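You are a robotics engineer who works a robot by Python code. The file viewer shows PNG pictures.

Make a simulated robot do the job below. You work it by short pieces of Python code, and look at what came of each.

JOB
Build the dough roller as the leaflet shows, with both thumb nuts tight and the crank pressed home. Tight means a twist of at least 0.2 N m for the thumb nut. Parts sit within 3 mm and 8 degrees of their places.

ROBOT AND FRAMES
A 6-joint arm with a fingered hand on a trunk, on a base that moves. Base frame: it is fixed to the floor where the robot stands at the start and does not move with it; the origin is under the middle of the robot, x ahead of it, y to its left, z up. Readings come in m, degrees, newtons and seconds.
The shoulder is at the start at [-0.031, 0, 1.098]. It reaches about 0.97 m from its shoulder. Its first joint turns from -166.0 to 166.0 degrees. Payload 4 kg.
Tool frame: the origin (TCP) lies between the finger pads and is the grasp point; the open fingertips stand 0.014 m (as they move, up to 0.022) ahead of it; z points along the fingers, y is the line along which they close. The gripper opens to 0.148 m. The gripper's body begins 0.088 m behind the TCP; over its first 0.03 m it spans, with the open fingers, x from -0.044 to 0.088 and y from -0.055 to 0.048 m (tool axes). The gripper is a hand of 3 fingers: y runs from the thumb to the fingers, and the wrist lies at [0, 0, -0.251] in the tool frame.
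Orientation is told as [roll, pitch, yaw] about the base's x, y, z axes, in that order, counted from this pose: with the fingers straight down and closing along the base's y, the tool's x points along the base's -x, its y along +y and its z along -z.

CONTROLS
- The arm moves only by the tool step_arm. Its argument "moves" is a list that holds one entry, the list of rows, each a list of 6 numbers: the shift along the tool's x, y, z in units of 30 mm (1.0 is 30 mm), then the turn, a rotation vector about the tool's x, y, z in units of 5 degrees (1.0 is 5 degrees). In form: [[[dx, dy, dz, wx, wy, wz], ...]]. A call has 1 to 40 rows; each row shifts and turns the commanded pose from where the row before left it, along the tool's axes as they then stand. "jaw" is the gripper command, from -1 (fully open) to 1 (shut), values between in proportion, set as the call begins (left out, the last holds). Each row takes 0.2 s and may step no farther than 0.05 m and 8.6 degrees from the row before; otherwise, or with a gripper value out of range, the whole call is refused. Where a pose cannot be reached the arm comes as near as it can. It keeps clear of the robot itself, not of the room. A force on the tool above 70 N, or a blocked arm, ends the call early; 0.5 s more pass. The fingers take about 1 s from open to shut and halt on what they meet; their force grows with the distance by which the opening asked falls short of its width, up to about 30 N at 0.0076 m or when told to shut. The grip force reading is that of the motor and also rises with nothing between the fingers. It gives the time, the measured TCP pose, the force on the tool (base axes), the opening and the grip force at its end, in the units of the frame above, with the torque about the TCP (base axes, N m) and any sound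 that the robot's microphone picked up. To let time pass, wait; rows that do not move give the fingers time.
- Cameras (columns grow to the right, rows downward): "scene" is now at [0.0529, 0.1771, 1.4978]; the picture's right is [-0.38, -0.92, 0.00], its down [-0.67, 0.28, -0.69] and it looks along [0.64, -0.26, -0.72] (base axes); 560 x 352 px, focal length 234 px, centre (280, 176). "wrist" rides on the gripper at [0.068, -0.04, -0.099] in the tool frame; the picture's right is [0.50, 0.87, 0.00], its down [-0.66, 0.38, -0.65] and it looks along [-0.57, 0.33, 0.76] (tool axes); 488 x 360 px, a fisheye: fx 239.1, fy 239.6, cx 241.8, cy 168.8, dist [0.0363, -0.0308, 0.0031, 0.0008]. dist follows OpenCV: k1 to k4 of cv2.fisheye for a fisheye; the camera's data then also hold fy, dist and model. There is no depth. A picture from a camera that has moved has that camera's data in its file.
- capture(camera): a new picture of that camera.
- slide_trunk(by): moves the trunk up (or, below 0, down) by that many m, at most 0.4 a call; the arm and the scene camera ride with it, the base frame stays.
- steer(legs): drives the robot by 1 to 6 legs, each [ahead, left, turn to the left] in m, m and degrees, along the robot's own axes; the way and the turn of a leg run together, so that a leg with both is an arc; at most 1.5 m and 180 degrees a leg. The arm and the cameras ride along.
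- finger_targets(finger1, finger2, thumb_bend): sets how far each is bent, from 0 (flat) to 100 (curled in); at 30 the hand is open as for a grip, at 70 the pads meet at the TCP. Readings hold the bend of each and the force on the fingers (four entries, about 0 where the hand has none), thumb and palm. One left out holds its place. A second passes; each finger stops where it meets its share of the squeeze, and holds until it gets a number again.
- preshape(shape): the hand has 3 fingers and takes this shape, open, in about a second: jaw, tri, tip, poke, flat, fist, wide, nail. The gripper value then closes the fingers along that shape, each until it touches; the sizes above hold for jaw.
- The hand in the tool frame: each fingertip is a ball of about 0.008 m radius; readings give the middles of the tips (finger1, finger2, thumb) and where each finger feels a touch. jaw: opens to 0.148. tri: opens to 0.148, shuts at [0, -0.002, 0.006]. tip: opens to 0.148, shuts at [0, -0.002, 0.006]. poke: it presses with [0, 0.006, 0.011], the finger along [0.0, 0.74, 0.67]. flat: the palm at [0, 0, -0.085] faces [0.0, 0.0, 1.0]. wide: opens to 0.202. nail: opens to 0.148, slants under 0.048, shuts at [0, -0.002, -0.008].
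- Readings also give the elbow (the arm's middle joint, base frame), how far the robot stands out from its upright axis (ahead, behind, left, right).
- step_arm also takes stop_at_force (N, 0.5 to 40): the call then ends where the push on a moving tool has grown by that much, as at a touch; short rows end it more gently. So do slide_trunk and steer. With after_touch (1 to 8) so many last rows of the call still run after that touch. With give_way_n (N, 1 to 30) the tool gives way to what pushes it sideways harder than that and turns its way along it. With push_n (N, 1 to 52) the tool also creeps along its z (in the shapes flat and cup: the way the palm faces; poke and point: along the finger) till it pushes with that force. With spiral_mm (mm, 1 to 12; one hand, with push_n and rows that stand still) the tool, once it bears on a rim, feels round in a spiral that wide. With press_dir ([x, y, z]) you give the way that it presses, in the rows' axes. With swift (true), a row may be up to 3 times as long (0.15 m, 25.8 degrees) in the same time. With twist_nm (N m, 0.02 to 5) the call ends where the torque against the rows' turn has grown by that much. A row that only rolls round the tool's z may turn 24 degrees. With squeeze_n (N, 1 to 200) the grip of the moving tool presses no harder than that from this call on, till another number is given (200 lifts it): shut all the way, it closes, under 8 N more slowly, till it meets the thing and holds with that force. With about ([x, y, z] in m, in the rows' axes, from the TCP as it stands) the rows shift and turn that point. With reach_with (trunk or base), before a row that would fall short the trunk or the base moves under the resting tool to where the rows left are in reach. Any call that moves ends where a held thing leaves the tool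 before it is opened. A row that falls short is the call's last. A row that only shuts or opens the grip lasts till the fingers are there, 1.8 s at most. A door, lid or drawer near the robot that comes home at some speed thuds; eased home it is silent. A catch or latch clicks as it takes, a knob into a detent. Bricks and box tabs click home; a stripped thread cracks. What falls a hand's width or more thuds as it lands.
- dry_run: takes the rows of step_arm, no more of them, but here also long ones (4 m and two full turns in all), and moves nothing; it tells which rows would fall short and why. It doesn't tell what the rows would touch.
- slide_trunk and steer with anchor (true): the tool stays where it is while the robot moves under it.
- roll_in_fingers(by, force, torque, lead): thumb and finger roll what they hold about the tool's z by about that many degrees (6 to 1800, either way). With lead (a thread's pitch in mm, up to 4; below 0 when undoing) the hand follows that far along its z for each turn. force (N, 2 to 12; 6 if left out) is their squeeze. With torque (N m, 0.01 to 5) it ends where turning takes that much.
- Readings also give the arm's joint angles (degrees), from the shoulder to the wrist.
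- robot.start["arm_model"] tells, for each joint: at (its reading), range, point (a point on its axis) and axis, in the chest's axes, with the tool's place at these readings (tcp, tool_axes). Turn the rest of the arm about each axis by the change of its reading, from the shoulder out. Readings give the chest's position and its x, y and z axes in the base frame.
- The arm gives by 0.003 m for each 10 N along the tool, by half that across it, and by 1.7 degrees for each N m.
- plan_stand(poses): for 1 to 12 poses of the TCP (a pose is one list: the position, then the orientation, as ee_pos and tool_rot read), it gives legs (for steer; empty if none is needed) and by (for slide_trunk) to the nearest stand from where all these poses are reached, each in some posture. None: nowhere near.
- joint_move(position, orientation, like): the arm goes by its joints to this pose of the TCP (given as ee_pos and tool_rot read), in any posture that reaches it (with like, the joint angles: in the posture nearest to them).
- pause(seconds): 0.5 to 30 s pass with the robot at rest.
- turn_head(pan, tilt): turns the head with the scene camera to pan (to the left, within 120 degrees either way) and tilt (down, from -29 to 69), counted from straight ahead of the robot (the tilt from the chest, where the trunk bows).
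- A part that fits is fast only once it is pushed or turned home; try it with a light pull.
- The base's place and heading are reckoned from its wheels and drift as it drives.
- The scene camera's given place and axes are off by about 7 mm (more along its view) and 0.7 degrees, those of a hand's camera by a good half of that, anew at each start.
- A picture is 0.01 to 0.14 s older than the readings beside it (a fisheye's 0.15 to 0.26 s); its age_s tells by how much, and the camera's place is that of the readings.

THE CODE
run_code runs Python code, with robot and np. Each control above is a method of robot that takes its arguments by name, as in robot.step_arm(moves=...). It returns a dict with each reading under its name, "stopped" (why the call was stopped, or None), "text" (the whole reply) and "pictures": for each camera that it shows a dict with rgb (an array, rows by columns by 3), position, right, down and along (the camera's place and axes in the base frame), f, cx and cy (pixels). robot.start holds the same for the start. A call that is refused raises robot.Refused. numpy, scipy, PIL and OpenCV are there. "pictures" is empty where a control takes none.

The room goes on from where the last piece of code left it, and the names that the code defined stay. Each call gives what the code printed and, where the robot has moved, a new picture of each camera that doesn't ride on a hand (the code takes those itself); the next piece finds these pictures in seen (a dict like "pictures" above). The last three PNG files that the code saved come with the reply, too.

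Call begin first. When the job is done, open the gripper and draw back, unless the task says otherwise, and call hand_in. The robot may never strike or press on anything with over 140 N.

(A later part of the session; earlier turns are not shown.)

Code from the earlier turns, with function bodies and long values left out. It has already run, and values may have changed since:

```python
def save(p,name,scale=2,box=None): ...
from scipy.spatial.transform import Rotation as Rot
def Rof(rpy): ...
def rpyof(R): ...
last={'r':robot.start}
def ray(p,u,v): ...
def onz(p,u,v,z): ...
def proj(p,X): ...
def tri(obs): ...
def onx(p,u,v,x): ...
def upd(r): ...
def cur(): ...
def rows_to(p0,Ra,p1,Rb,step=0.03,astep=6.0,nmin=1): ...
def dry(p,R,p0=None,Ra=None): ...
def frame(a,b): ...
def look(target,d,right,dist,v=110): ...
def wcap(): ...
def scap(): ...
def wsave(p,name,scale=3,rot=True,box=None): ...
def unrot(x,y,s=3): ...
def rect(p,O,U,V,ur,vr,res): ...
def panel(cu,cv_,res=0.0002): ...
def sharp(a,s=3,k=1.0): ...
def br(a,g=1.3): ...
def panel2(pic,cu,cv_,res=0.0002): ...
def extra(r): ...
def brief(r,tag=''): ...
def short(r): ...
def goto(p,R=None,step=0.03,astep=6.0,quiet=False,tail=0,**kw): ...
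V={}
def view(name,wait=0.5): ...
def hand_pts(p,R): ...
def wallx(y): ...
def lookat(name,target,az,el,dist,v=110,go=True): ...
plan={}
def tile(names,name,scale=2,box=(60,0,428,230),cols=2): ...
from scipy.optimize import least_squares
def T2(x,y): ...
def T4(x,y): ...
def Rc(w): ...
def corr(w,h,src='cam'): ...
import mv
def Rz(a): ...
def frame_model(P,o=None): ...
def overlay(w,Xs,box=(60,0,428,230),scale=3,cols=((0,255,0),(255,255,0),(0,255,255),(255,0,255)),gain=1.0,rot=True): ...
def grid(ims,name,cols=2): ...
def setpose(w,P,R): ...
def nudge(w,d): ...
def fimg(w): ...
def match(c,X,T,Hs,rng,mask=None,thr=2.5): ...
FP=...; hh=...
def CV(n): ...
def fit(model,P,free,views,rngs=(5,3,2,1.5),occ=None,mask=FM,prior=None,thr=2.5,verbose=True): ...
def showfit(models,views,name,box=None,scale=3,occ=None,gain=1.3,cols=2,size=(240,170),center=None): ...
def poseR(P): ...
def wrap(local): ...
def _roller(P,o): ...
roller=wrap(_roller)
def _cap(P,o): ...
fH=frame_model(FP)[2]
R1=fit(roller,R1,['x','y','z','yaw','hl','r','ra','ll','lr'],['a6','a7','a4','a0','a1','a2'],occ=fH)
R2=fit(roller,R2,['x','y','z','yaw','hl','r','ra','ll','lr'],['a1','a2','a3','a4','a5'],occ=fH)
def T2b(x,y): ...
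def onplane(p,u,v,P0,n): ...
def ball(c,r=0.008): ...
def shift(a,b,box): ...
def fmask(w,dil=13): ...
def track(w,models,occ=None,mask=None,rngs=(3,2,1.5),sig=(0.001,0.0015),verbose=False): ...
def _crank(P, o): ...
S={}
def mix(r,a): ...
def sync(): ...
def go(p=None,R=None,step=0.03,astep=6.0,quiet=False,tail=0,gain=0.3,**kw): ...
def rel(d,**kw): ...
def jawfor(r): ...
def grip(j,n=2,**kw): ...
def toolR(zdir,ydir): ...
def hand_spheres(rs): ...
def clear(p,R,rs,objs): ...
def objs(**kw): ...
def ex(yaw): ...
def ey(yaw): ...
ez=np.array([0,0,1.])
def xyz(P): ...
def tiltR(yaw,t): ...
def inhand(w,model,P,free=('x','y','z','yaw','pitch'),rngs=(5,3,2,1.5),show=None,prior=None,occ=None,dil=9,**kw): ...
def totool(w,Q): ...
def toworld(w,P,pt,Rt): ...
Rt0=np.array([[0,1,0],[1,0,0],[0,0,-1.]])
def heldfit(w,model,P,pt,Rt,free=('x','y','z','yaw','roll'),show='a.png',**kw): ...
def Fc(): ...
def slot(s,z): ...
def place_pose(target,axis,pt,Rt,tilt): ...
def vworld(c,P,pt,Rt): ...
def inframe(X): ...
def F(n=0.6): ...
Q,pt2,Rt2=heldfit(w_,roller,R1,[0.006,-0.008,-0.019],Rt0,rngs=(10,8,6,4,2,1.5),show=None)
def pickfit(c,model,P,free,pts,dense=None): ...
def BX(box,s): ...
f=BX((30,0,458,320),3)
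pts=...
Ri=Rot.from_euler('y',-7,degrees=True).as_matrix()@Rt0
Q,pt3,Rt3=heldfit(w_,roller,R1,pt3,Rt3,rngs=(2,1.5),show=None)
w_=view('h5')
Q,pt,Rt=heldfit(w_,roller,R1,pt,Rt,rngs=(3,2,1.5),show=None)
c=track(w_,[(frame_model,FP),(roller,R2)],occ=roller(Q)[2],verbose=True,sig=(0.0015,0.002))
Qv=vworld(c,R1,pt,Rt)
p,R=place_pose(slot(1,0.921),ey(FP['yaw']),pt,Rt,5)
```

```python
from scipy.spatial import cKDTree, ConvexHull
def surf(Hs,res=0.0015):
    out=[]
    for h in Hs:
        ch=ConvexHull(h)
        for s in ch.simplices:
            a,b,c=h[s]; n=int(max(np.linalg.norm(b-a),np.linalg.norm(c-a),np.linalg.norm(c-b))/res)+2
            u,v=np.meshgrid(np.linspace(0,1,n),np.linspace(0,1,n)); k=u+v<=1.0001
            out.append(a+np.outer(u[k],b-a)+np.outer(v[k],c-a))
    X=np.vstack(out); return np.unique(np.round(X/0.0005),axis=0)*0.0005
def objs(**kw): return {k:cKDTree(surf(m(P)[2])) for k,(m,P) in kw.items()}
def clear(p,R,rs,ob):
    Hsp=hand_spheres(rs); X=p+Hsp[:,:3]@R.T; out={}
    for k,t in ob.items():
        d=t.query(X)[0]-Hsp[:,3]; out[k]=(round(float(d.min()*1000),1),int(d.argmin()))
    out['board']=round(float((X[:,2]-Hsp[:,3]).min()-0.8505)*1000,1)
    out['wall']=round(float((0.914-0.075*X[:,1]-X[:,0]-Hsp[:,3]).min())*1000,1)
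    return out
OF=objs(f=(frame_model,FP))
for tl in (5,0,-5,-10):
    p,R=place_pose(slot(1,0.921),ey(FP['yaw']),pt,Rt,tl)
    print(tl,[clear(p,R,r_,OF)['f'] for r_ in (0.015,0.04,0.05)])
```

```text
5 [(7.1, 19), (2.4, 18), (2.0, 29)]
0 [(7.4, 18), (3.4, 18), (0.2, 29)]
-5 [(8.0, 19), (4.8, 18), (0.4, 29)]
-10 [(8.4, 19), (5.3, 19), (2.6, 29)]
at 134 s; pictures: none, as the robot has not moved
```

```python
def lower(target_fn,zs,pt,fstop=2.5,flim=-1.5,step=0.004):
    for z in zs:
        p,R=target_fn(z)
        r=go(p,R,step=step,stop_at_force=fstop,gain=0.25,quiet=True)
        f,t=F(); p_,R_=cur(); print(z,inframe(p_+R_@pt),f,t,last['r']['gripper_width'])
        if r['stopped'] or f[2]>flim: return False
    return True
lower(lambda z:place_pose(slot(1,z)+0.0006*ey(FP['yaw']),ey(FP['yaw']),pt,Rt,5),(0.955,0.946,0.938,0.930,0.924,0.921,0.919,0.917),pt)
w_=view('h6')
Q,pt2,Rt2=heldfit(w_,roller,R1,pt,Rt,rngs=(3,2,1.5),show=None); print(pt2,Rt2[:,1])
print('roller in frame',inframe(xyz(Q)),Rz(FP['yaw']).T@(poseR(Q)@Q['R0'])[:,1])
showfit([(frame_model,FP),(roller,Q),(roller,R2)],[corr(w_,hh,'tool')],'a.png',box=(30,0,458,320),scale=3,cols=1)
```

```text
go err[ 0.1 -1.   0.2] t 135.2 pos [0.7625, -0.0874, 0.9355] rot [5.0, 10.5, -93.9] F [-0.1, 0.4, -2.0] T [-0.04, -0.03, 0.0] w 0.0195 gf 30.7 ff [11.8, 8.1, 0.1, 0.0, 22.7, 0.0]  {'touch': [[0.0212, 0.002, -0.014], [-0.0251, 0.0035, -0.0236], [0.0006, -0.0211, -0.0117]]}
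0.955 [ 0.0163 -0.0003  0.9553] [-0.01  0.23 -3.17] [-0.03 -0.04  0.01] 0.0195
go err[ 0.6 -0.2  0.8] t 136.7 pos [0.763, -0.0866, 0.9271] rot [4.7, 10.5, -94.0] F [-0.5, -0.3, -2.2] T [-0.02, -0.05, -0.02] w 0.0195 gf 29.6 ff [11.8, 8.1, 0.0, 0.0, 22.7, 0.0]  {'touch': [[0.0217, 0.0017, -0.0142], [-0.0247, 0.0041, -0.0229], [0.0005, -0.0205, -0.0119]]}
0.946 [0.0165 0.0005 0.9471] [ 0.06  0.35 -2.91] [ 0.01 -0.02  0.  ] 0.0195
go err[-1.6 -0.3 -1.1] t 138.3 pos [0.7608, -0.0867, 0.9172] rot [4.7, 10.5, -94.0] F [1.0, 1.6, -2.6] T [-0.04, -0.04, -0.02] w 0.0196 gf 30.8 ff [12.0, 8.1, 0.1, 0.1, 22.3, 0.0]  {'touch': [[0.0222, 0.0024, -0.014], [-0.0251, 0.0038, -0.0234], [0.0003, -0.0195, -0.0119]]}
0.938 [0.0145 0.0003 0.937 ] [ 1.04  2.21 -3.08] [-0.05 -0.03 -0.03] 0.0196
go err[1.  0.1 0.9] t 139.6 pos [0.7634, -0.0863, 0.9112] rot [4.7, 10.5, -94.0] F [0.9, 0.8, -2.3] T [0.02, -0.04, -0.04] w 0.0196 gf 30.4 ff [11.9, 7.7, 0.1, 0.1, 22.7, 0.0]  {'touch': [[0.023, 0.0017, -0.014], [-0.0251, 0.0038, -0.0231], [0.0005, -0.0198, -0.0121]]}
0.93 [0.0169 0.0003 0.9306] [-0.23  0.06 -2.69] [-0.05 -0.06 -0.06] 0.0196
go err[-1.3  0.6  0.3] t 141.0 pos [0.7611, -0.0858, 0.9046] rot [4.7, 10.5, -94.0] F [0.8, 0.5, -3.6] T [0.01, -0.02, -0.03] w 0.0196 gf 30.6 ff [12.2, 7.6, 0.1, 0.0, 22.3, 0.1]  {'touch': [[0.0221, 0.0017, -0.0141], [-0.0249, 0.0042, -0.0228], [0.001, -0.0201, -0.0123]]}
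0.924 [0.0148 0.001  0.9245] [ 0.48 -0.13 -2.73] [ 0.   -0.04 -0.02] 0.0196
go err[-0.5 -0.2  0.9] t 142.3 pos [0.7619, -0.0866, 0.9022] rot [4.7, 10.5, -94.0] F [-1.3, -0.3, -3.2] T [0.03, -0.08, -0.03] w 0.0196 gf 30.1 ff [11.9, 7.1, 0.0, 0.1, 23.2, 0.0]  {'touch': [[0.0223, 0.0013, -0.0133], [-0.0246, 0.004, -0.0229], [0.0011, -0.0196, -0.0113]]}
0.921 [0.0156 0.0005 0.9219] [-0.69 -0.4  -3.35] [-0.01 -0.06 -0.04] 0.0196
go err[-0.7  0.8  1.7] t 143.9 pos [0.7617, -0.0856, 0.901] rot [4.7, 10.5, -94.0] F [-0.1, -0.1, -2.5] T [0.02, -0.03, -0.02] w 0.0194 gf 29.8 ff [11.6, 7.1, 0.0, 0.0, 22.7, 0.0] STOP:stopped in row 1: the force on the tool changed by as much as was asked; the commanded pose now lies on the row's line, as far along as the tool got {'touch': [[0.0224, 0.0015, -0.0151], [-0.0249, 0.0039, -0.0241], [0.0003, -0.02, -0.0118]], 'stopped in row 1': "the force on the tool changed by as much as was asked; the commanded pose now lies on the row's line, as far along as the tool got"}
0.919 [0.0153 0.0014 0.9207] [-0.54 -0.02 -2.91] [ 0.   -0.05 -0.07] 0.0194
n [32] med px 0.11 {'x': '0.7490±0.0001', 'y': '-0.0803±0.0002', 'z': '0.9210±0.0002', 'yaw': '0.1439±0.1084', 'roll': '0.0018±0.2370'}
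[ 0.008  -0.0115 -0.0199] [ 0.9829 -0.0379  0.1802]
roller in frame [0.0154 0.0013 0.921 ] [-0.0014  1.     -0.0006]
at 145 s; pictures: scene, a.png
```

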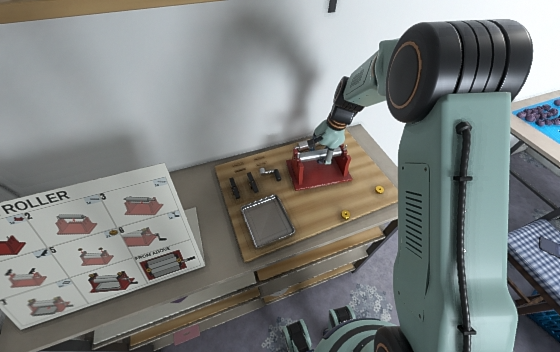

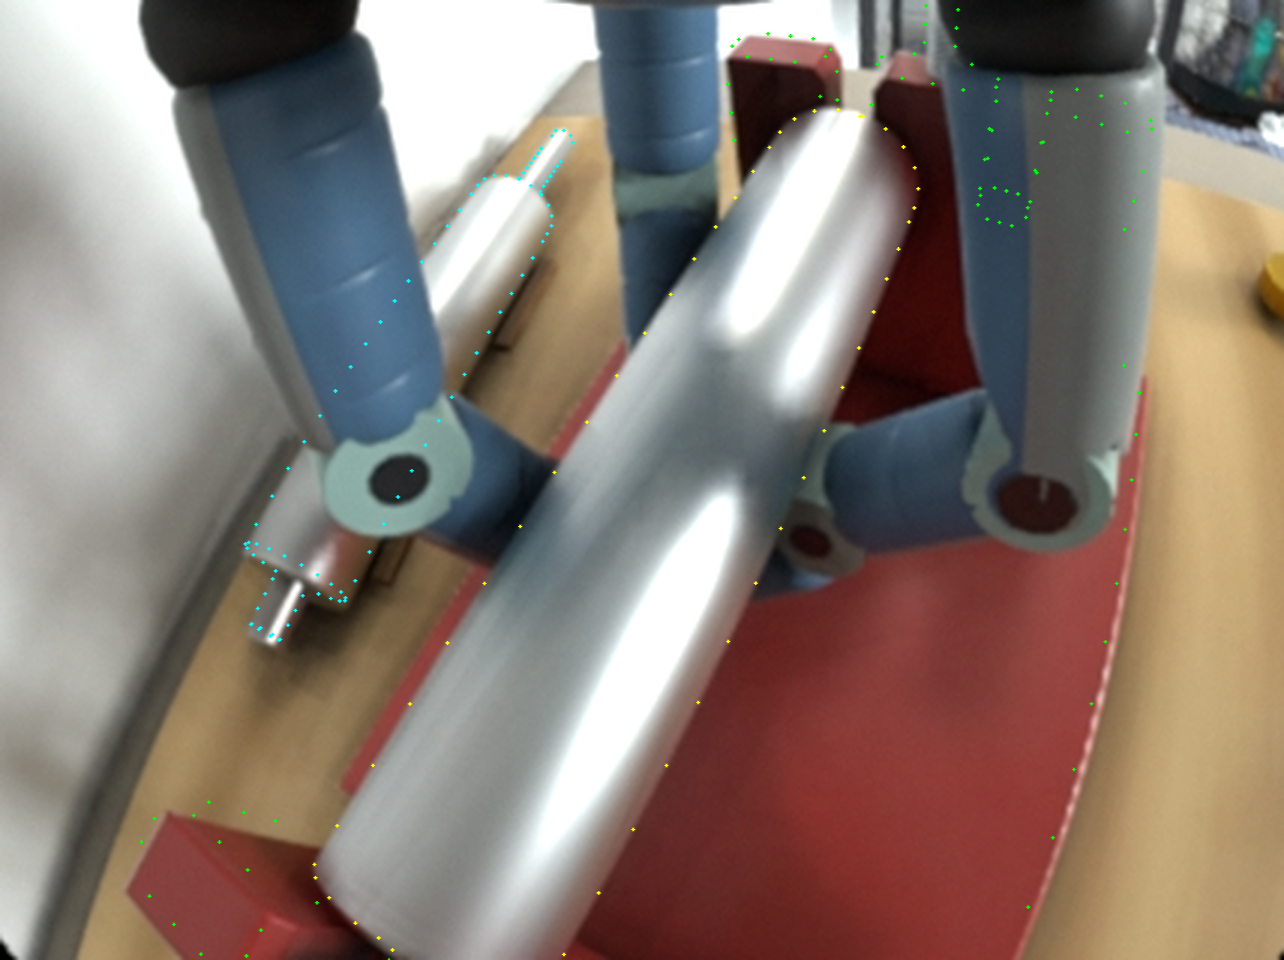

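```python
r=grip(jawfor(0.040),n=6)
w_=view('h7'); brief(last['r'])
RI=dict(R1,x=slot(1,0)[0],y=slot(1,0)[1],z=0.921,yaw=FP['yaw'],roll=0.)
showfit([(frame_model,FP),(roller,RI)],[corr(w_,hh,'tool')],'a.png',box=(30,0,458,320),scale=3,cols=1)
print(clear(*cur(),0.04,objs(r=(roller,RI))))
```

```text
grip t 146.9 pos [0.7619, -0.0857, 0.9008] rot [5.1, 10.5, -93.9] F [1.1, -0.3, -0.2] T [0.04, 0.0, -0.02] w 0.0642 gf 0.0 ff [0.0, 0.0, 0.0, 0.1, 0.0, 0.1]  {'mean force': [0.09, 0.15, -0.44]}
   tips [[0.0345, 0.0201, 0.0065], [-0.0341, 0.0202, 0.0064], [0.0006, -0.0398, 0.0062]]
 t 147.4 pos [0.762, -0.0857, 0.9008] rot [5.1, 10.5, -93.9] F [0.8, 0.3, -0.1] T [-0.04, 0.01, 0.04] w 0.0642 gf 0.0 ff [0.1, 0.0, 0.0, 0.0, 0.0, 0.1]  {'mean force': [0.24, -0.07, 0.43]}
{'r': (9.0, 22), 'board': 29.9, 'wall': 113.0}
at 147 s; pictures: scene, a.png
```

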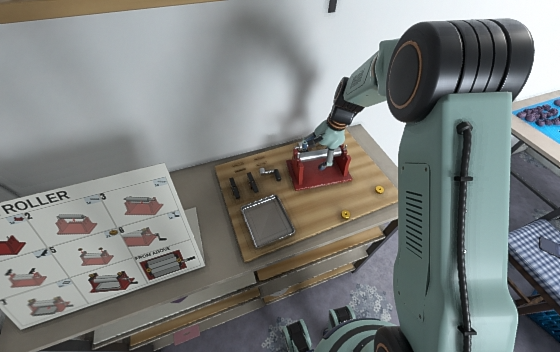

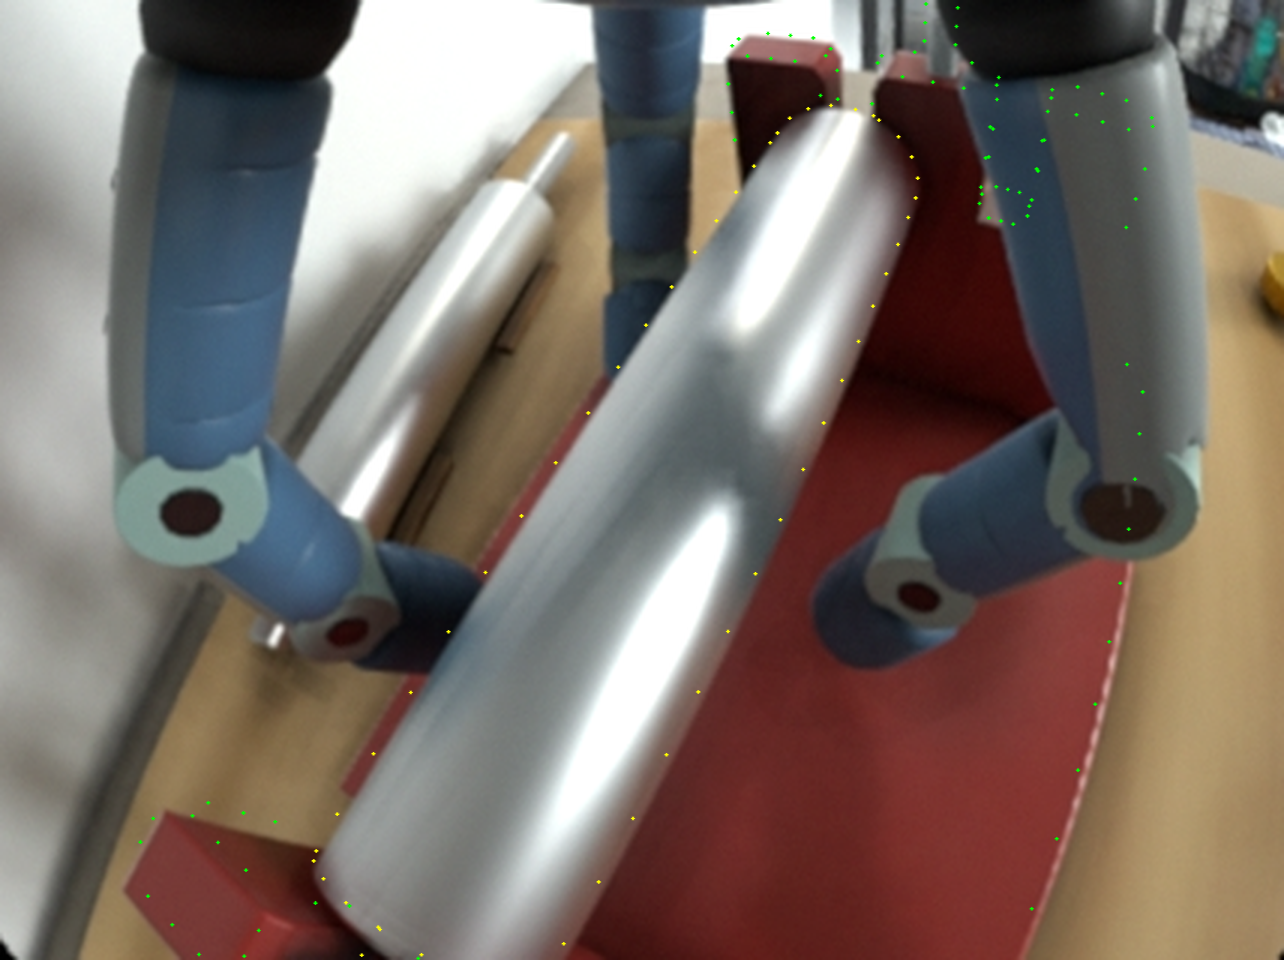

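```python
sync()
up=ez*np.cos(np.radians(5))-ex(FP['yaw'])*np.sin(np.radians(5))
r=rel(up*0.05+0.003*ey(FP['yaw']),step=0.008,stop_at_force=3)
if not r['stopped']:
    rel(up*0.06)
    go(*plan['a1'],jaw=-1.0); view('b1')
    c=track(V['b1'],[(frame_model,FP),(roller,R2)],occ=roller(RI)[2],verbose=True)
    RI=fit(roller,RI,['x','y','z','yaw','roll'],[c],mask=fmask(c),occ=fH,rngs=(3,2,1.5)); print(inframe(xyz(RI)))
    showfit([(frame_model,FP),(roller,RI),(roller,R2)],[c],'a.png',box=(90,0,400,220),scale=4,cols=1)
```

```text
go err[ 1.4 -1.2  0.2] t 149.9 pos [0.7592, -0.0837, 0.9508] rot [5.1, 10.5, -93.9] F [1.2, -1.1, 0.9] T [-0.02, 0.01, 0.01] w 0.0642 gf 0.1 ff [0.1, 0.0, 0.0, 0.0, 0.0, 0.1]  
go err[ 1.7  0.3 -1.4] t 150.8 pos [0.7547, -0.0823, 1.009] rot [5.2, 10.6, -93.9] F [-0.1, 0.3, 0.0] T [-0.03, 0.06, 0.02] w 0.0642 gf 0.0 ff [0.0, 0.0, 0.1, 0.0, 0.1, 0.1]  
go err[ 0.5 -1.6 -1.3] t 153.4 pos [0.7239, -0.0777, 1.0122] rot [1.5, -2.4, -30.0] F [0.3, 0.0, -0.3] T [0.0, 0.03, -0.01] w 0.1467 gf 0.1 ff [0.0, 0.0, 0.0, 0.0, 0.0, 0.0]  
track n 227 med 0.25 vis-read mm [-0.0651  0.5981  0.2973] deg [ 0.002  -0.1453  0.0426]
n [55] med px 0.14 {'x': '0.7499±0.0003', 'y': '-0.0820±0.0004', 'z': '0.9202±0.0004', 'yaw': '-2.8443±0.6837', 'roll': '-0.4534±1.1142'}
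[ 0.0164 -0.0004  0.9202]
at 154 s; pictures: scene, a.png
```

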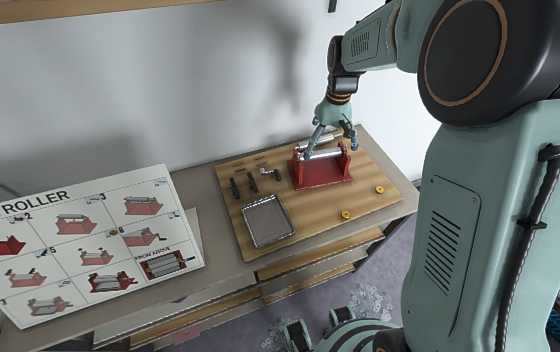

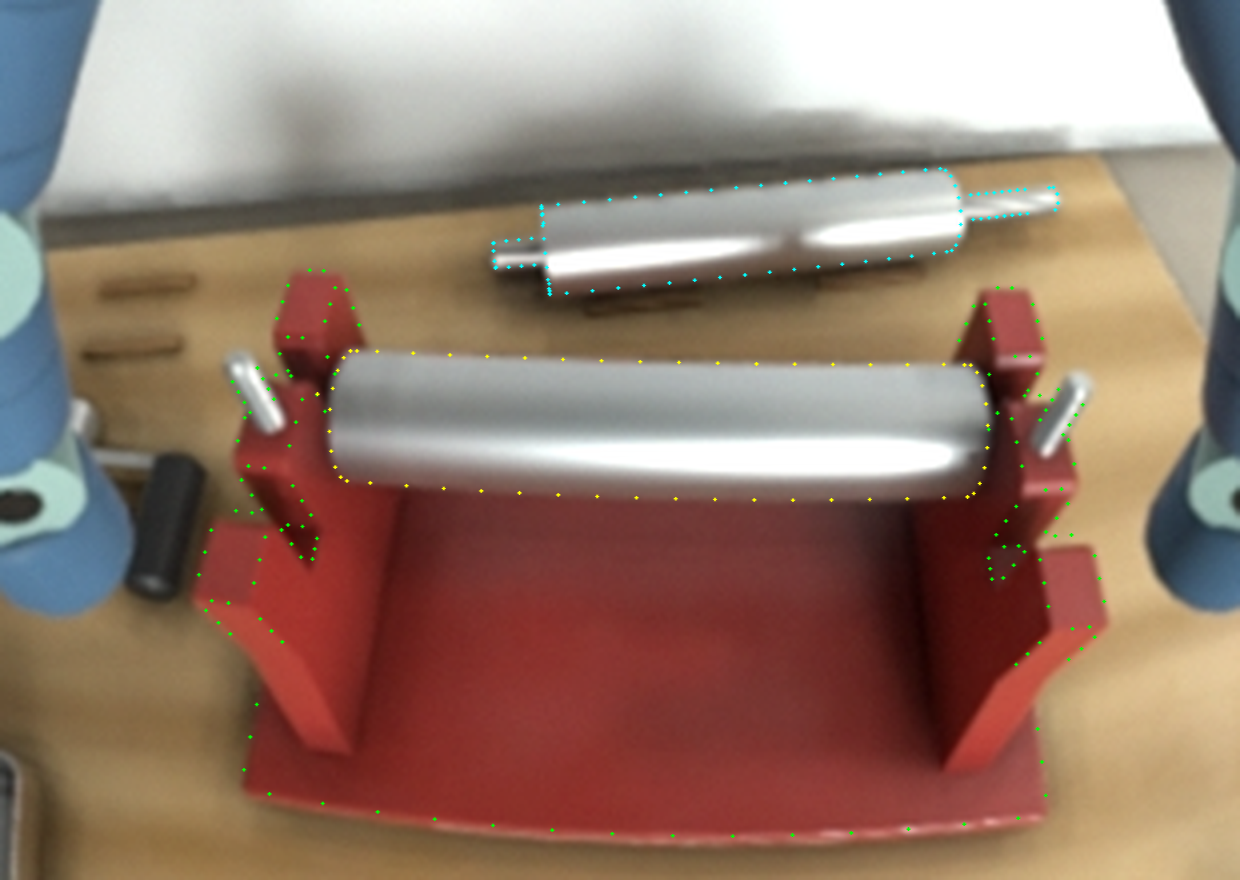

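```python
R2.setdefault('roll',0.)
Rg=tiltR(R2['yaw'],4); pg=xyz(R2)-0.003*ey(R2['yaw'])+Rg@[0,0.009,-0.0065]
OF=objs(f=(frame_model,FP),i=(roller,RI))
print(pg,rpyof(Rg),clear(pg,Rg,0.042,dict(OF,**objs(r=(roller,R2)))))
print(dry(pg,Rg))
go([0.80,-0.12,1.015],Rg,jaw=jawfor(0.042))
go(pg+[-0.004,0,0.06],Rg,step=0.02)
w_=view('g5')
c=track(w_,[(frame_model,FP),(roller,R2),(roller,RI)],verbose=True)
showfit([(frame_model,FP),(roller,RI),(roller,R2)],[corr(w_,hh,'tool')],'a.png',box=(30,0,458,320),scale=3,cols=1)
```

```text
[ 0.8683 -0.1198  0.8727] [  4.       0.     -83.3118] {'f': (11.6, 38), 'i': (30.5, 34), 'r': (5.7, 29), 'board': 3.4, 'wall': 12.0}
every row is in reach
fingertips at the last pose, as now bent (base frame): [[0.901, -0.044, 0.871], [0.918, -0.185, 0.871], [0.788, -0.129, 0.862]]
go err[-0.9 -0.7  0.8] t 156.3 pos [0.7991, -0.1207, 1.0158] rot [3.9, 0.1, -83.3] F [-0.5, -0.8, -0.1] T [0.0, -0.01, 0.04] w 0.0675 gf 0.1 ff [0.0, 0.0, 0.0, 0.0, 0.1, 0.0]  
go err[ 0.6 -0.7 -1.9] t 157.9 pos [0.8649, -0.1205, 0.9308] rot [3.9, 0.1, -83.1] F [0.1, -0.3, -0.2] T [0.04, 0.0, 0.01] w 0.0677 gf 0.1 ff [0.1, 0.0, 0.0, 0.1, 0.0, 0.0]  
track n 100 med 0.30 vis-read mm [ 1.0313 -0.2794  1.2541] deg [-0.1564  0.02   -0.0098]
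at 158 s; pictures: scene, a.png
```

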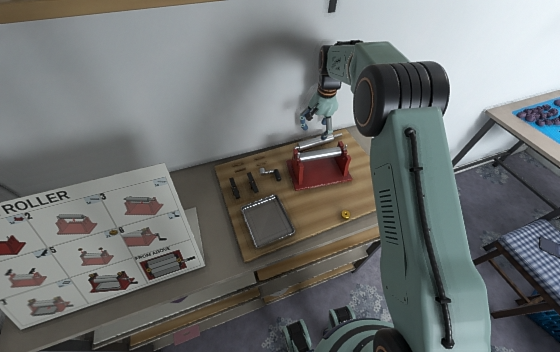

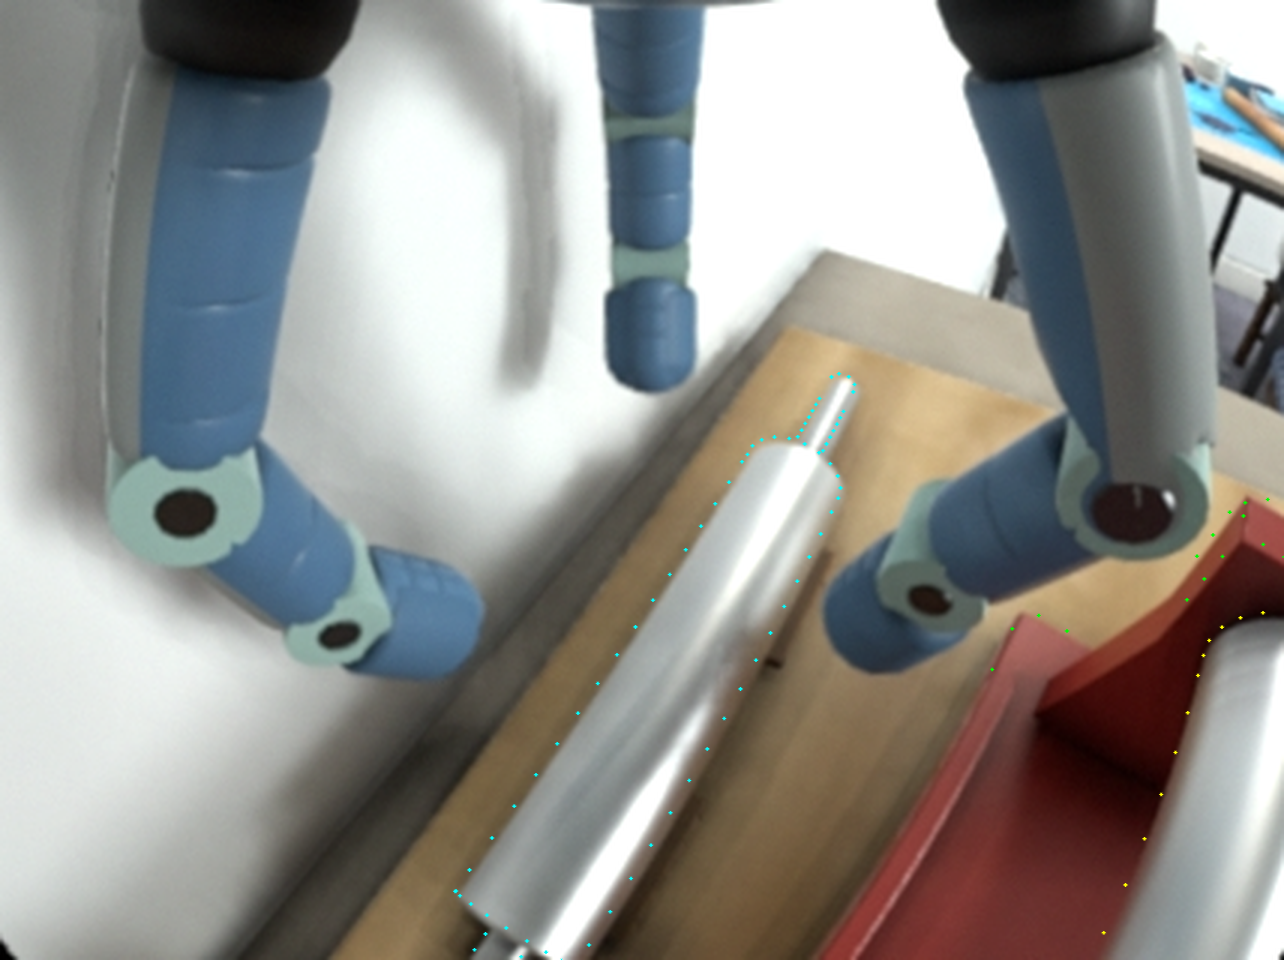

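```python
pg=pg+[-0.001,0,0]
r=go(pg+[0,0,0.02],Rg,step=0.01,stop_at_force=4,quiet=True)
r=go(pg,Rg,step=0.005,stop_at_force=3)
w_=view('g6'); Q=inhand(w_,roller,R2,('x','y','z','yaw','roll')); pt,Rt=totool(w_,Q); print(pt,Rt[:,1])
```

```text
go err[-0.   0.8  2.3] t 161.7 pos [0.8673, -0.119, 0.875] rot [4.0, 0.1, -83.2] F [0.1, -1.0, -1.4] T [0.0, 0.01, 0.01] w 0.0677 gf 0.2 ff [0.0, 0.0, 0.0, 0.0, 0.1, 0.1]  
n [54] med px 0.25 {'x': '0.8581±0.0001', 'y': '-0.1180±0.0002', 'z': '0.8689±0.0004', 'yaw': '7.1752±0.1287', 'roll': '2.6069±0.3256'}
[ 0.0021 -0.0095  0.0057] [ 0.999  -0.0035 -0.0441]
at 162 s; pictures: scene
```

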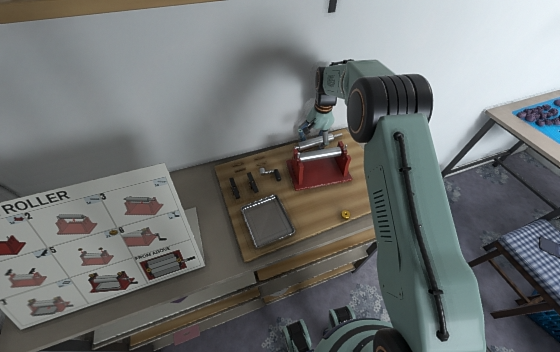

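```python
Q=inhand(w_,roller,R2,('x','y','z','yaw'),rngs=(3,2,1.5),show='a.png'); pt,Rt=totool(w_,Q); print(pt,Rt[:,1])
```

```text
n [53] med px 0.28 {'x': '0.8592±0.0001', 'y': '-0.1175±0.0002', 'z': '0.8664±0.0002', 'yaw': '6.0892±0.0733'}
[ 0.0024 -0.0085  0.0083] [0.9999 0.0123 0.0026]
at 162 s; pictures: a.png
```

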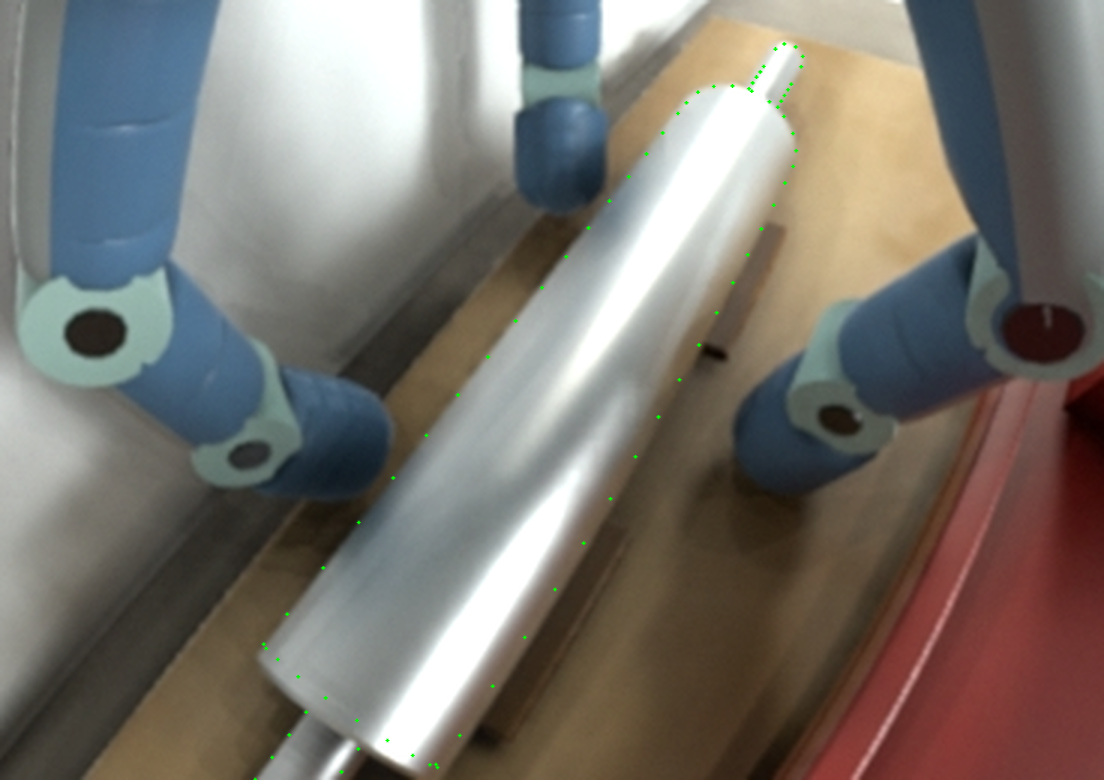

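```python
go(pg+[-0.004,0,0.06],step=0.015,quiet=True)
go([0.82,-0.12,1.015],quiet=True)
go([0.62,-0.05,1.0],Rof([0,0,-30]),quiet=True)
go([0.60,-0.01,0.885],quiet=True,jaw=jawfor(0.03))
for i in range(2):
    r=rel([0,0,-0.025],step=0.002,stop_at_force=2.5); f,t=F(); print(cur()[0],f,last['r'].get('touch'),last['r']['fingertips'])
    for k in range(3):
        r=rel([0,0,-0.0008],quiet=True,gain=0); f,t=F(); print(cur()[0],f,last['r'].get('touch'))
    sync(); rel([0.0,-0.02*0,0.012],quiet=True)
rel([0,0,0.07],jaw=-1.0)
Fm=Fc()+0.90*ez
plan['c1']=lookat('c1',Fm,0,20,0.27,v=100)
plan['c2']=lookat('c2',Fm,-35,25,0.28,v=100)
plan['c3']=lookat('c3',Fm,40,25,0.28,v=100)
plan['c4']=lookat('c4',Fm,80,25,0.29,v=100)
plan['c5']=lookat('c5',Fm,0,80,0.25,v=80)
for k in ('c1','c2','c3','c4','c5'): print(clear(*plan[k],0.082,OF))
```

```text
go err[ 0.5 -0.4  9.6] t 170.9 pos [0.6008, -0.0102, 0.8694] rot [-0.1, -0.1, -30.0] F [-0.5, -0.4, 0.2] T [0.04, -0.02, 0.02] w 0.0443 gf 0.2 ff [0.1, 0.5, 0.1, 0.0, 0.0, 0.1] STOP:stopped in row 10: the force on the tool changed by as much as was asked; the commanded pose now lies on the row's line, as far along as the tool got {'touch': [None, [-0.0254, 0.0151, 0.0149], None], 'stopped in row 10': "the force on the tool changed by as much as was asked; the commanded pose now lies on the row's line, as far along as the tool got"}
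[ 0.6008 -0.0102  0.8694] [ 0.31 -0.08  0.38] [None, [-0.0247, 0.0151, 0.0143], None] [[0.0261, 0.0152, 0.0059], [-0.0261, 0.0151, 0.0054], [0.0003, -0.03, 0.0062]]
go err[0.  0.1 0.6] t 171.9 pos [0.6008, -0.0101, 0.8692] rot [-0.1, 0.0, -30.0] F [0.8, 0.4, 2.6] T [0.03, -0.02, 0.0] w 0.0443 gf 0.0 ff [1.2, 1.6, 0.0, 0.0, 0.1, 0.0]  {'touch': [[0.0256, 0.0135, 0.0148], [-0.0241, 0.0158, 0.0148], None]}
[ 0.6011 -0.0101  0.8695] [0.31 0.23 3.21] [None, [-0.0239, 0.0159, 0.015], None]
go err[-0.1  0.   1.4] t 173.0 pos [0.6007, -0.0102, 0.8692] rot [0.0, -0.2, -30.1] F [1.8, 0.1, 5.1] T [0.0, -0.09, 0.01] w 0.0442 gf 0.1 ff [0.8, 3.5, 0.0, 0.1, 0.4, 0.0]  {'touch': [[0.0256, 0.0125, 0.0146], [-0.0247, 0.0157, 0.0157], [0.0027, -0.0318, 0.0144]]}
[ 0.6006 -0.01    0.8692] [ 0.88 -0.57  5.2 ] [[0.0264, 0.0127, 0.015], [-0.0256, 0.0157, 0.0148], None]
go err[-0.3  0.3  2.3] t 173.9 pos [0.6005, -0.0099, 0.8693] rot [0.1, -0.1, -30.1] F [1.2, -1.6, 8.8] T [0.07, -0.16, -0.06] w 0.0443 gf 0.0 ff [3.9, 5.6, 0.1, 0.1, 0.1, 0.1]  {'touch': [[0.0245, 0.0122, 0.0148], [-0.0253, 0.0148, 0.0147], None]}
[ 0.6003 -0.0097  0.8692] [ 1.62 -0.99  8.17] [[0.0246, 0.0128, 0.015], [-0.0251, 0.014, 0.0145], [0.0017, -0.033, 0.0146]]
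go err[ 0.1 -1.7 14.3] t 177.1 pos [0.6, -0.0112, 0.8697] rot [-0.1, -0.2, -30.0] F [0.7, 0.0, 1.4] T [0.0, -0.02, -0.04] w 0.0453 gf 0.0 ff [0.0, 0.8, 0.1, 0.0, 0.0, 0.0] STOP:stopped in row 7: the force on the tool changed by as much as was asked; the commanded pose now lies on the row's line, as far along as the tool got {'touch': [None, [-0.0265, 0.0145, 0.0151], None], 'stopped in row 7': "the force on the tool changed by as much as was asked; the commanded pose now lies on the row's line, as far along as the tool got"}
[ 0.6    -0.0111  0.8697] [0.09 0.42 1.35] [None, [-0.0252, 0.0162, 0.0149], None] [[0.0266, 0.0154, 0.0056], [-0.0264, 0.0145, 0.0059], [0.0006, -0.03, 0.0059]]
go err[-0.5  0.3  0.7] t 178.2 pos [0.5995, -0.0109, 0.8696] rot [0.0, -0.2, -30.0] F [0.8, -0.4, 2.4] T [0.01, -0.06, -0.01] w 0.0453 gf 0.1 ff [0.4, 2.0, 0.0, 0.0, 0.0, 0.1]  {'touch': [[0.0241, 0.0153, 0.015], [-0.0253, 0.0158, 0.0148], None]}
[ 0.5985 -0.0095  0.8682] [0.44 0.12 2.93] [[0.0248, 0.0146, 0.0151], [-0.0249, 0.0159, 0.0146], None]
go err[-1.1  1.6  0. ] t 179.4 pos [0.5989, -0.0096, 0.8681] rot [0.0, -0.1, -29.9] F [1.2, 0.8, 4.8] T [0.04, -0.06, 0.03] w 0.0438 gf 0.0 ff [1.2, 3.1, 0.0, 0.0, 0.0, 0.1]  {'touch': [[0.0261, 0.014, 0.0147], [-0.0249, 0.0144, 0.0157], None]}
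[ 0.5989 -0.0096  0.8679] [ 0.57 -0.37  4.79] [[0.0266, 0.0136, 0.0149], [-0.025, 0.0151, 0.0146], None]
go err[-1.   1.7  0.5] t 180.4 pos [0.599, -0.0095, 0.8678] rot [0.0, -0.2, -30.1] F [-0.1, 0.3, 4.9] T [0.08, -0.01, 0.02] w 0.045 gf 0.1 ff [3.0, 2.2, 0.0, 0.0, 0.0, 0.0]  {'touch': [[0.0253, 0.0138, 0.0151], [-0.0249, 0.0147, 0.0146], None]}
[ 0.6007 -0.0092  0.8694] [-0.8   0.34  5.4 ] [[0.0251, 0.0149, 0.0149], [-0.0248, 0.0152, 0.0156], None]
go err[-0.3 -0.5 -2.2] t 182.7 pos [0.5995, -0.0098, 0.9487] rot [-0.1, -0.2, -30.2] F [-0.2, 0.5, -0.1] T [-0.01, 0.0, 0.01] w 0.1463 gf 0.0 ff [0.0, 0.1, 0.0, 0.0, 0.0, 0.2]  
c1 [ 0.6042 -0.0819  0.9799] [ 27. -38. -40.] tipz [0.946 1.035 0.947] wall 0.267 wrist [ 0.42 -0.08  1.16] would fall short: row 2, 3 (row 2: the arm can't take that pose from this posture; short by 0.004 m and 2.0 degrees; the last pose is in reach with the trunk moved by -0.1 m; with reach_with the robot looks for a place from which the rows are in reach)
c2 [ 0.6256 -0.0066  0.9951] [ 23. -34. -72.] tipz [0.964 1.044 0.964] wall 0.249 wrist [0.49 0.09 1.19] every row is in reach
c3 [ 0.6339 -0.1659  0.9951] [ 23. -34.   3.] tipz [0.964 1.044 0.964] wall 0.252 wrist [ 0.51 -0.27  1.19] would fall short: row 3 (row 3: joint 6 at its end (1 is at the shoulder); short by 0.034 m and 12.0 degrees; another posture of the arm reaches the last pose; with reach_with the robot looks for a place from which the rows are in reach)
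c4 [ 0.7103 -0.219   0.9993] [ 23. -34.  43.] tipz [0.968 1.049 0.968] wall 0.174 wrist [ 0.68 -0.38  1.19] would fall short: row 4, 5 (row 4: joint 6 at its end (1 is at the shoulder); short by 0.021 m and 8.0 degrees; another posture of the arm reaches the last pose; with reach_with the robot looks for a place from which the rows are in reach)
c5 [ 0.7508 -0.0819  1.037 ] [ -5.   8. -30.] tipz [1.038 1.018 1.038] wall 0.102 wrist [ 0.79 -0.08  1.28] every row is in reach
{'f': (100.7, 44), 'i': (116.7, 29), 'board': 85.7, 'wall': 243.8}
{'f': (75.6, 14), 'i': (118.4, 29), 'board': 103.2, 'wall': 227.2}
{'f': (74.9, 44), 'i': (105.4, 44), 'board': 103.2, 'wall': 228.2}
{'f': (74.2, 29), 'i': (93.2, 44), 'board': 107.4, 'wall': 147.3}
{'f': (65.6, 44), 'i': (98.2, 44), 'board': 156.9, 'wall': 67.3}
at 183 s; pictures: scene
```

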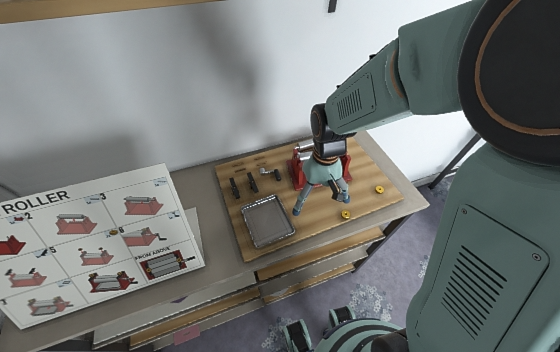

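```python
AM=robot.start['arm_model']; qa=np.array(AM['at']); QR=np.array(AM['range']); JP=np.array(AM['point']); JA=np.array(AM['axis'])
def chest():
    r=last['r']; return np.array(r['chest position']),np.array(r['chest axes']).T
def fk(q,ch=None,joints=False):
    cp,cRm=ch or chest(); R=np.eye(3); t=np.zeros(3); J=[]
    for i in range(7):
        J.append(cp+cRm@(R@JP[i]+t))
        if i==2: continue
        Ri=Rot.from_rotvec(JA[i]/np.linalg.norm(JA[i])*np.radians(q[i]-qa[i])).as_matrix()
        t=t+R@(JP[i]-Ri@JP[i]); R=R@Ri
    p=cp+cRm@(R@np.array(AM['tcp'])+t); Rt_=cRm@R@np.array(AM['tool_axes']).T
    return (p,Rt_,np.array(J)) if joints else (p,Rt_)
def ik(p,R,q0,ch=None):
    idx=[0,1,3,4,5,6]; q0=np.array(q0,float)
    def res(x):
        q=q0.copy(); q[idx]=x; a,b=fk(q,ch); return np.r_[(a-p)*1000,Rot.from_matrix(b@R.T).as_rotvec()*200]
    so=least_squares(res,np.clip(q0[idx],QR[idx,0]+.1,QR[idx,1]-.1),bounds=(QR[idx,0],QR[idx,1])); q=q0.copy(); q[idx]=so.x; return q.round(1),round(float(np.linalg.norm(so.fun)),2)
def qnow(): return np.array(last['r']['joint angles'])
print(fk(qnow())[0],cur()[0],rpyof(fk(qnow())[1]))
for n in ('a5','a4','a6','h6','g6','a8'): print(n,(fk(V[n]['q'])[0]-V[n]['tp'])*1000)
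for k in ('c1','c2','c3','c4'):
    print(k,ik(*plan[k],[10,0,0,130,0,-30,-60]),ik(*plan[k],[10,0,0,130,0,30,-60]))
for tl in (35,45,55,65):
    for z in (0.925,1.0):
        p,R=place_pose(slot(-1,z),ey(FP['yaw']),np.array([0.003,-0.01,0.005]),Rt0,tl)
        print(tl,z,ik(p,R,[10,0,0,120,0,-30,0]),ik(p,R,[10,0,0,120,0,30,0]))
```

```text
[ 0.5992 -0.0107  0.9501] [ 0.5995 -0.0098  0.9487] [ -0.0509  -0.2606 -30.0517]
a5 [ 0.2626 -0.6565 -0.083 ]
a4 [ 1.6269 -1.0514  1.0718]
a6 [-0.0798 -0.6015  0.1524]
h6 [ 1.4136 -0.8591 -0.2852]
g6 [ 1.1406 -1.1028 -1.2292]
a8 [ 1.1358 -0.9142  0.7625]
c1 (array([ 22.1,  -1.9,   0. , 147. , -58.1, -21.9, -18.8]), 24.09) (array([ 22.1,  -1.9,   0. , 147. , -58.1, -21.9, -18.8]), 24.09)
c2 (array([ -17.9,   -0.2,    0. ,  140.9,   94. ,  -33.7, -111.3]), 0.0) (array([-17.9,  -0.2,   0. , 140.9, -86. ,  33.7,  68.7]), 0.0)
c3 (array([  43.3,   13.8,    0. ,  122. , -116.2,  -53.6,   -9.9]), 0.0) (array([  39.7,   12.7,    0. ,  117.2,   52.6,   52.7, -172. ]), 31.99)
c4 (array([  39.7,   38.5,    0. ,   75.3, -140. ,  -85.2,  -13.3]), 0.0) (array([  36.2,   42.8,    0. ,   62.9,   34. ,   92.1, -172. ]), 58.97)
35 0.925 (array([ 11.8,  14.8,   0. , 128. , -46.5,  -9.1,  39.9]), 0.0) (array([ 11.8,  14.8,   0. , 128. , -46.5,  -9.1,  39.9]), 0.0)
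35 1.0 (array([ 12.2,   5.4,   0. , 125.1,  48.6,   9.2, -54.8]), 0.0) (array([ 12.2,   5.4,   0. , 125.1,  48.6,   9.2, -54.8]), 0.0)
45 0.925 (array([ 12.6,  15.8,   0. , 134.8, -19.5, -25.3,  12.2]), 0.0) (array([ 12.6,  15.8,   0. , 134.8, -19.5, -25.3,  12.2]), 0.0)
45 1.0 (array([ 13. ,   4.7,   0. , 132.7, -38.8, -13.8,  32.2]), 0.0) (array([ 13. ,   4.7,   0. , 132.7, -38.8, -13.8,  32.2]), 0.0)
55 0.925 (array([ 13.3,  19.4,   0. , 140. , -14.1, -43.8,   5.9]), 0.0) (array([ 13.3,  19.4,   0. , 140. , -14.1, -43.8,   5.9]), 0.0)
55 1.0 (array([ 13.8,   6.4,   0. , 139.2, -20.2, -30.6,  13. ]), 0.0) (array([ 13.8,   6.4,   0. , 139.2, -20.2, -30.6,  13. ]), 0.0)
65 0.925 (array([ 13.9,  25.6,   0. , 143.3, -12.2, -63.1,   2.9]), 0.0) (array([ 13.9,  25.6,   0. , 143.3, -12.2, -63.1,   2.9]), 0.0)
65 1.0 (array([ 14.4,  10.9,   0. , 144.1, -15. , -49.5,   7. ]), 0.0) (array([ 14.4,  10.9,   0. , 144.1, -15. , -49.5,   7. ]), 0.0)
at 183 s; pictures: none, as the robot has not moved
```

```python
def pathcheck(q1,ob,rs=0.082,q0=None,extra_pts=None):
    q0=qnow() if q0 is None else np.array(q0); worst={}
    for t in np.linspace(0,1,16):
        p,R,J=fk(q0+(np.array(q1)-q0)*t,joints=True); c=clear(p,R,rs,ob)
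        top=max((j[2]+0.07 for j in J[3:] if j[0]+0.07>0.66),default=0); c['shelf']=round((1.37-top)*1000)
        for k,v in c.items():
            v=v[0] if isinstance(v,tuple) else v; worst[k]=min(worst.get(k,1e9),v)
    return worst
def jmove(p,R,like,ob,rs=0.082,need=20,do=True):
    q,e=ik(p,R,like); w=pathcheck(q,ob,rs); print('jmove',q,e,w)
    if e>0.5 or min(w.values())<need or not do: print('  not moved'); return None
    r=upd(robot.joint_move(position=[float(x) for x in p],orientation=[float(x) for x in rpyof(R)],like=[float(x) for x in q]))
    S['p'],S['R']=np.array(p,float),R; mix(r,0.5); brief(r,'jm'); print('   q',r['joint angles']); return r
go([0.62,-0.06,1.02],quiet=True)
go(*plan['c5']); view('c5')
go([0.66,-0.06,1.03],Rof([0,0,-50]),quiet=True)
if jmove(*plan['c2'],[-18,0,0,141,-86,34,69],OF): view('c2')
plan['d2']=lookat('d2',Fm+[0.02,0,0],-5,24,0.235,v=100)
print(ik(*plan['d2'],[10,0,0,130,0,-30,-60]),clear(*plan['d2'],0.082,OF))
wsave(V['c2'],'w.png',2)
```

```text
go err[-1.   1.3 -2.5] t 185.3 pos [0.7498, -0.0806, 1.0345] rot [-5.0, 8.4, -30.3] F [-0.9, 0.7, -0.4] T [-0.01, 0.02, -0.02] w 0.1471 gf 0.0 ff [0.0, 0.0, 0.0, 0.0, 0.0, 0.0]  
jmove [-17.9  -0.2   0.  140.9 -86.   33.7  68.7] 0.0 {'f': 44.0, 'i': 74.2, 'board': 100.7, 'wall': 174.1, 'shelf': 22}
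jm t 189.5 pos [0.6261, -0.0054, 0.9957] rot [23.3, -34.4, -72.6] F [-0.3, 0.5, 0.5] T [-0.01, 0.0, -0.01] w 0.1471 gf 0.0 ff [0.0, 0.0, 0.0, 0.0, 0.0, 0.0]  
   q [-18.0, -0.2, 0.0, 140.9, -86.0, 34.0, 68.9]
d2 [ 0.6623 -0.074   0.9745] [ 24. -35. -43.] tipz [0.943 1.025 0.943] wall 0.205 wrist [ 0.5  -0.06  1.16] would fall short: row 2 (row 2: joint 4 at its end (1 is at the shoulder); short by 0.019 m and 7.0 degrees; another posture of the arm reaches the last pose; with reach_with the robot looks for a place from which the rows are in reach)
(array([ 11.9,   3.1,   0. , 142.4, -20.5, -16.7, -44.1]), 0.0) {'f': (45.8, 14), 'i': (82.1, 29), 'board': 82.1, 'wall': 182.1}
at 190 s; pictures: scene, w.png
```

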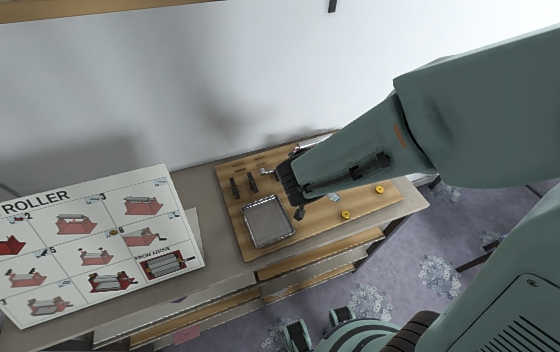

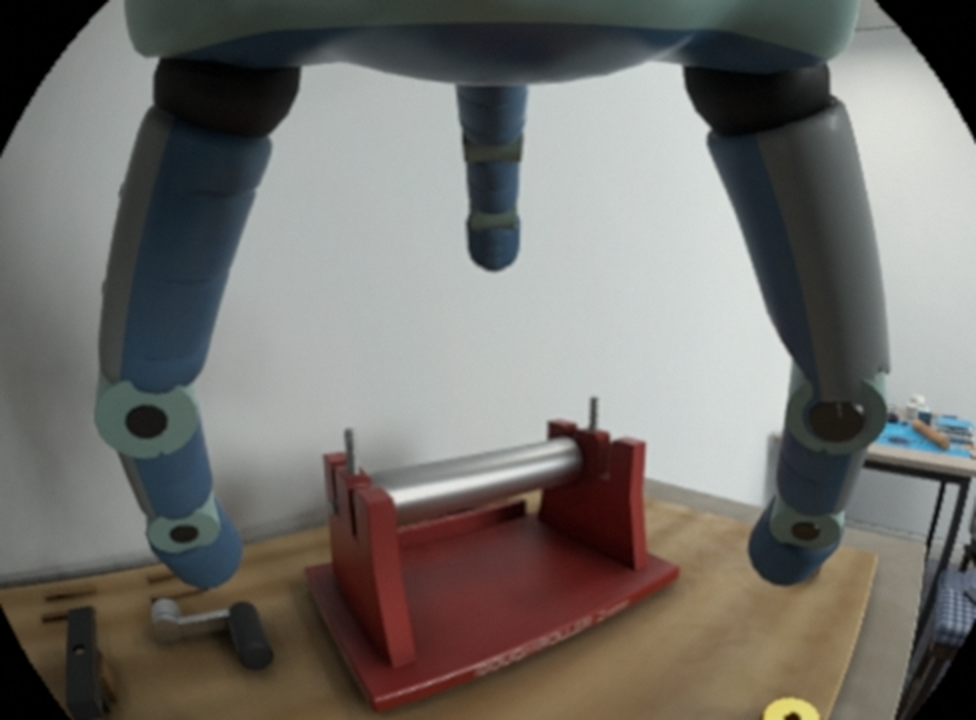

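```python
plan['d2']=lookat('d2',Fm+[0.02,0,0.01],-5,24,0.25,v=100)
if jmove(*plan['d2'],[12,3,0,142,-20,-17,-44],OF): view('d2')
if jmove(*plan['c3'],[43,14,0,122,-116,-54,-10],OF): view('c3')
if jmove(*plan['c4'],[40,38,0,75,-140,-85,-13],OF): view('c4')
tile([n for n in ('d2','c3','c4','c5') if n in V],'a.png')
```

```text
d2 [ 0.6486 -0.0728  0.9906] [ 24. -35. -43.] tipz [0.959 1.041 0.959] wall 0.219 wrist [ 0.48 -0.06  1.18] would fall short: row 2 (row 2: joint 3, 4 at its end (1 is at the shoulder); short by 0.016 m and 7.0 degrees; another posture of the arm reaches the last pose; with reach_with the robot looks for a place from which the rows are in reach)
jmove [ 12.4  -1.1   0.  144.1 -25.4 -14.4 -39.4] 0.0 {'f': 46.4, 'i': 71.9, 'board': 67.0, 'wall': 196.1, 'shelf': 1370}
jm t 192.4 pos [0.6486, -0.0747, 0.9914] rot [24.1, -35.0, -43.1] F [0.2, -0.6, -0.1] T [-0.02, 0.0, -0.01] w 0.1471 gf 0.1 ff [0.0, 0.0, 0.1, 0.1, 0.0, 0.0]  
   q [12.6, -1.0, 0.0, 143.9, -26.1, -14.5, -38.7]
jmove [  43.3   13.8    0.   122.  -116.2  -53.6   -9.9] 0.0 {'f': 34.6, 'i': 71.0, 'board': 98.0, 'wall': 151.8, 'shelf': 1370}
jm t 195.3 pos [0.6353, -0.1648, 0.9949] rot [22.9, -34.5, 3.0] F [0.7, -1.0, -0.2] T [-0.01, 0.0, 0.02] w 0.1471 gf 0.1 ff [0.1, 0.0, 0.0, 0.0, 0.0, 0.0]  
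   q [43.3, 13.8, 0.0, 121.9, -116.2, -53.6, -10.2]
jmove [  39.7   38.5    0.    75.3 -140.   -85.2  -13.3] 0.0 {'f': 69.6, 'i': 83.7, 'board': 103.0, 'wall': 147.3, 'shelf': 109}
jm t 197.5 pos [0.7102, -0.2188, 0.9999] rot [23.2, -34.3, 42.7] F [0.1, -1.4, 0.0] T [-0.02, -0.03, 0.01] w 0.1471 gf 0.0 ff [0.0, 0.0, 0.0, 0.0, 0.0, 0.0]  
   q [39.7, 38.5, 0.0, 75.2, -140.1, -85.2, -13.1]
at 198 s; pictures: scene, a.png
```

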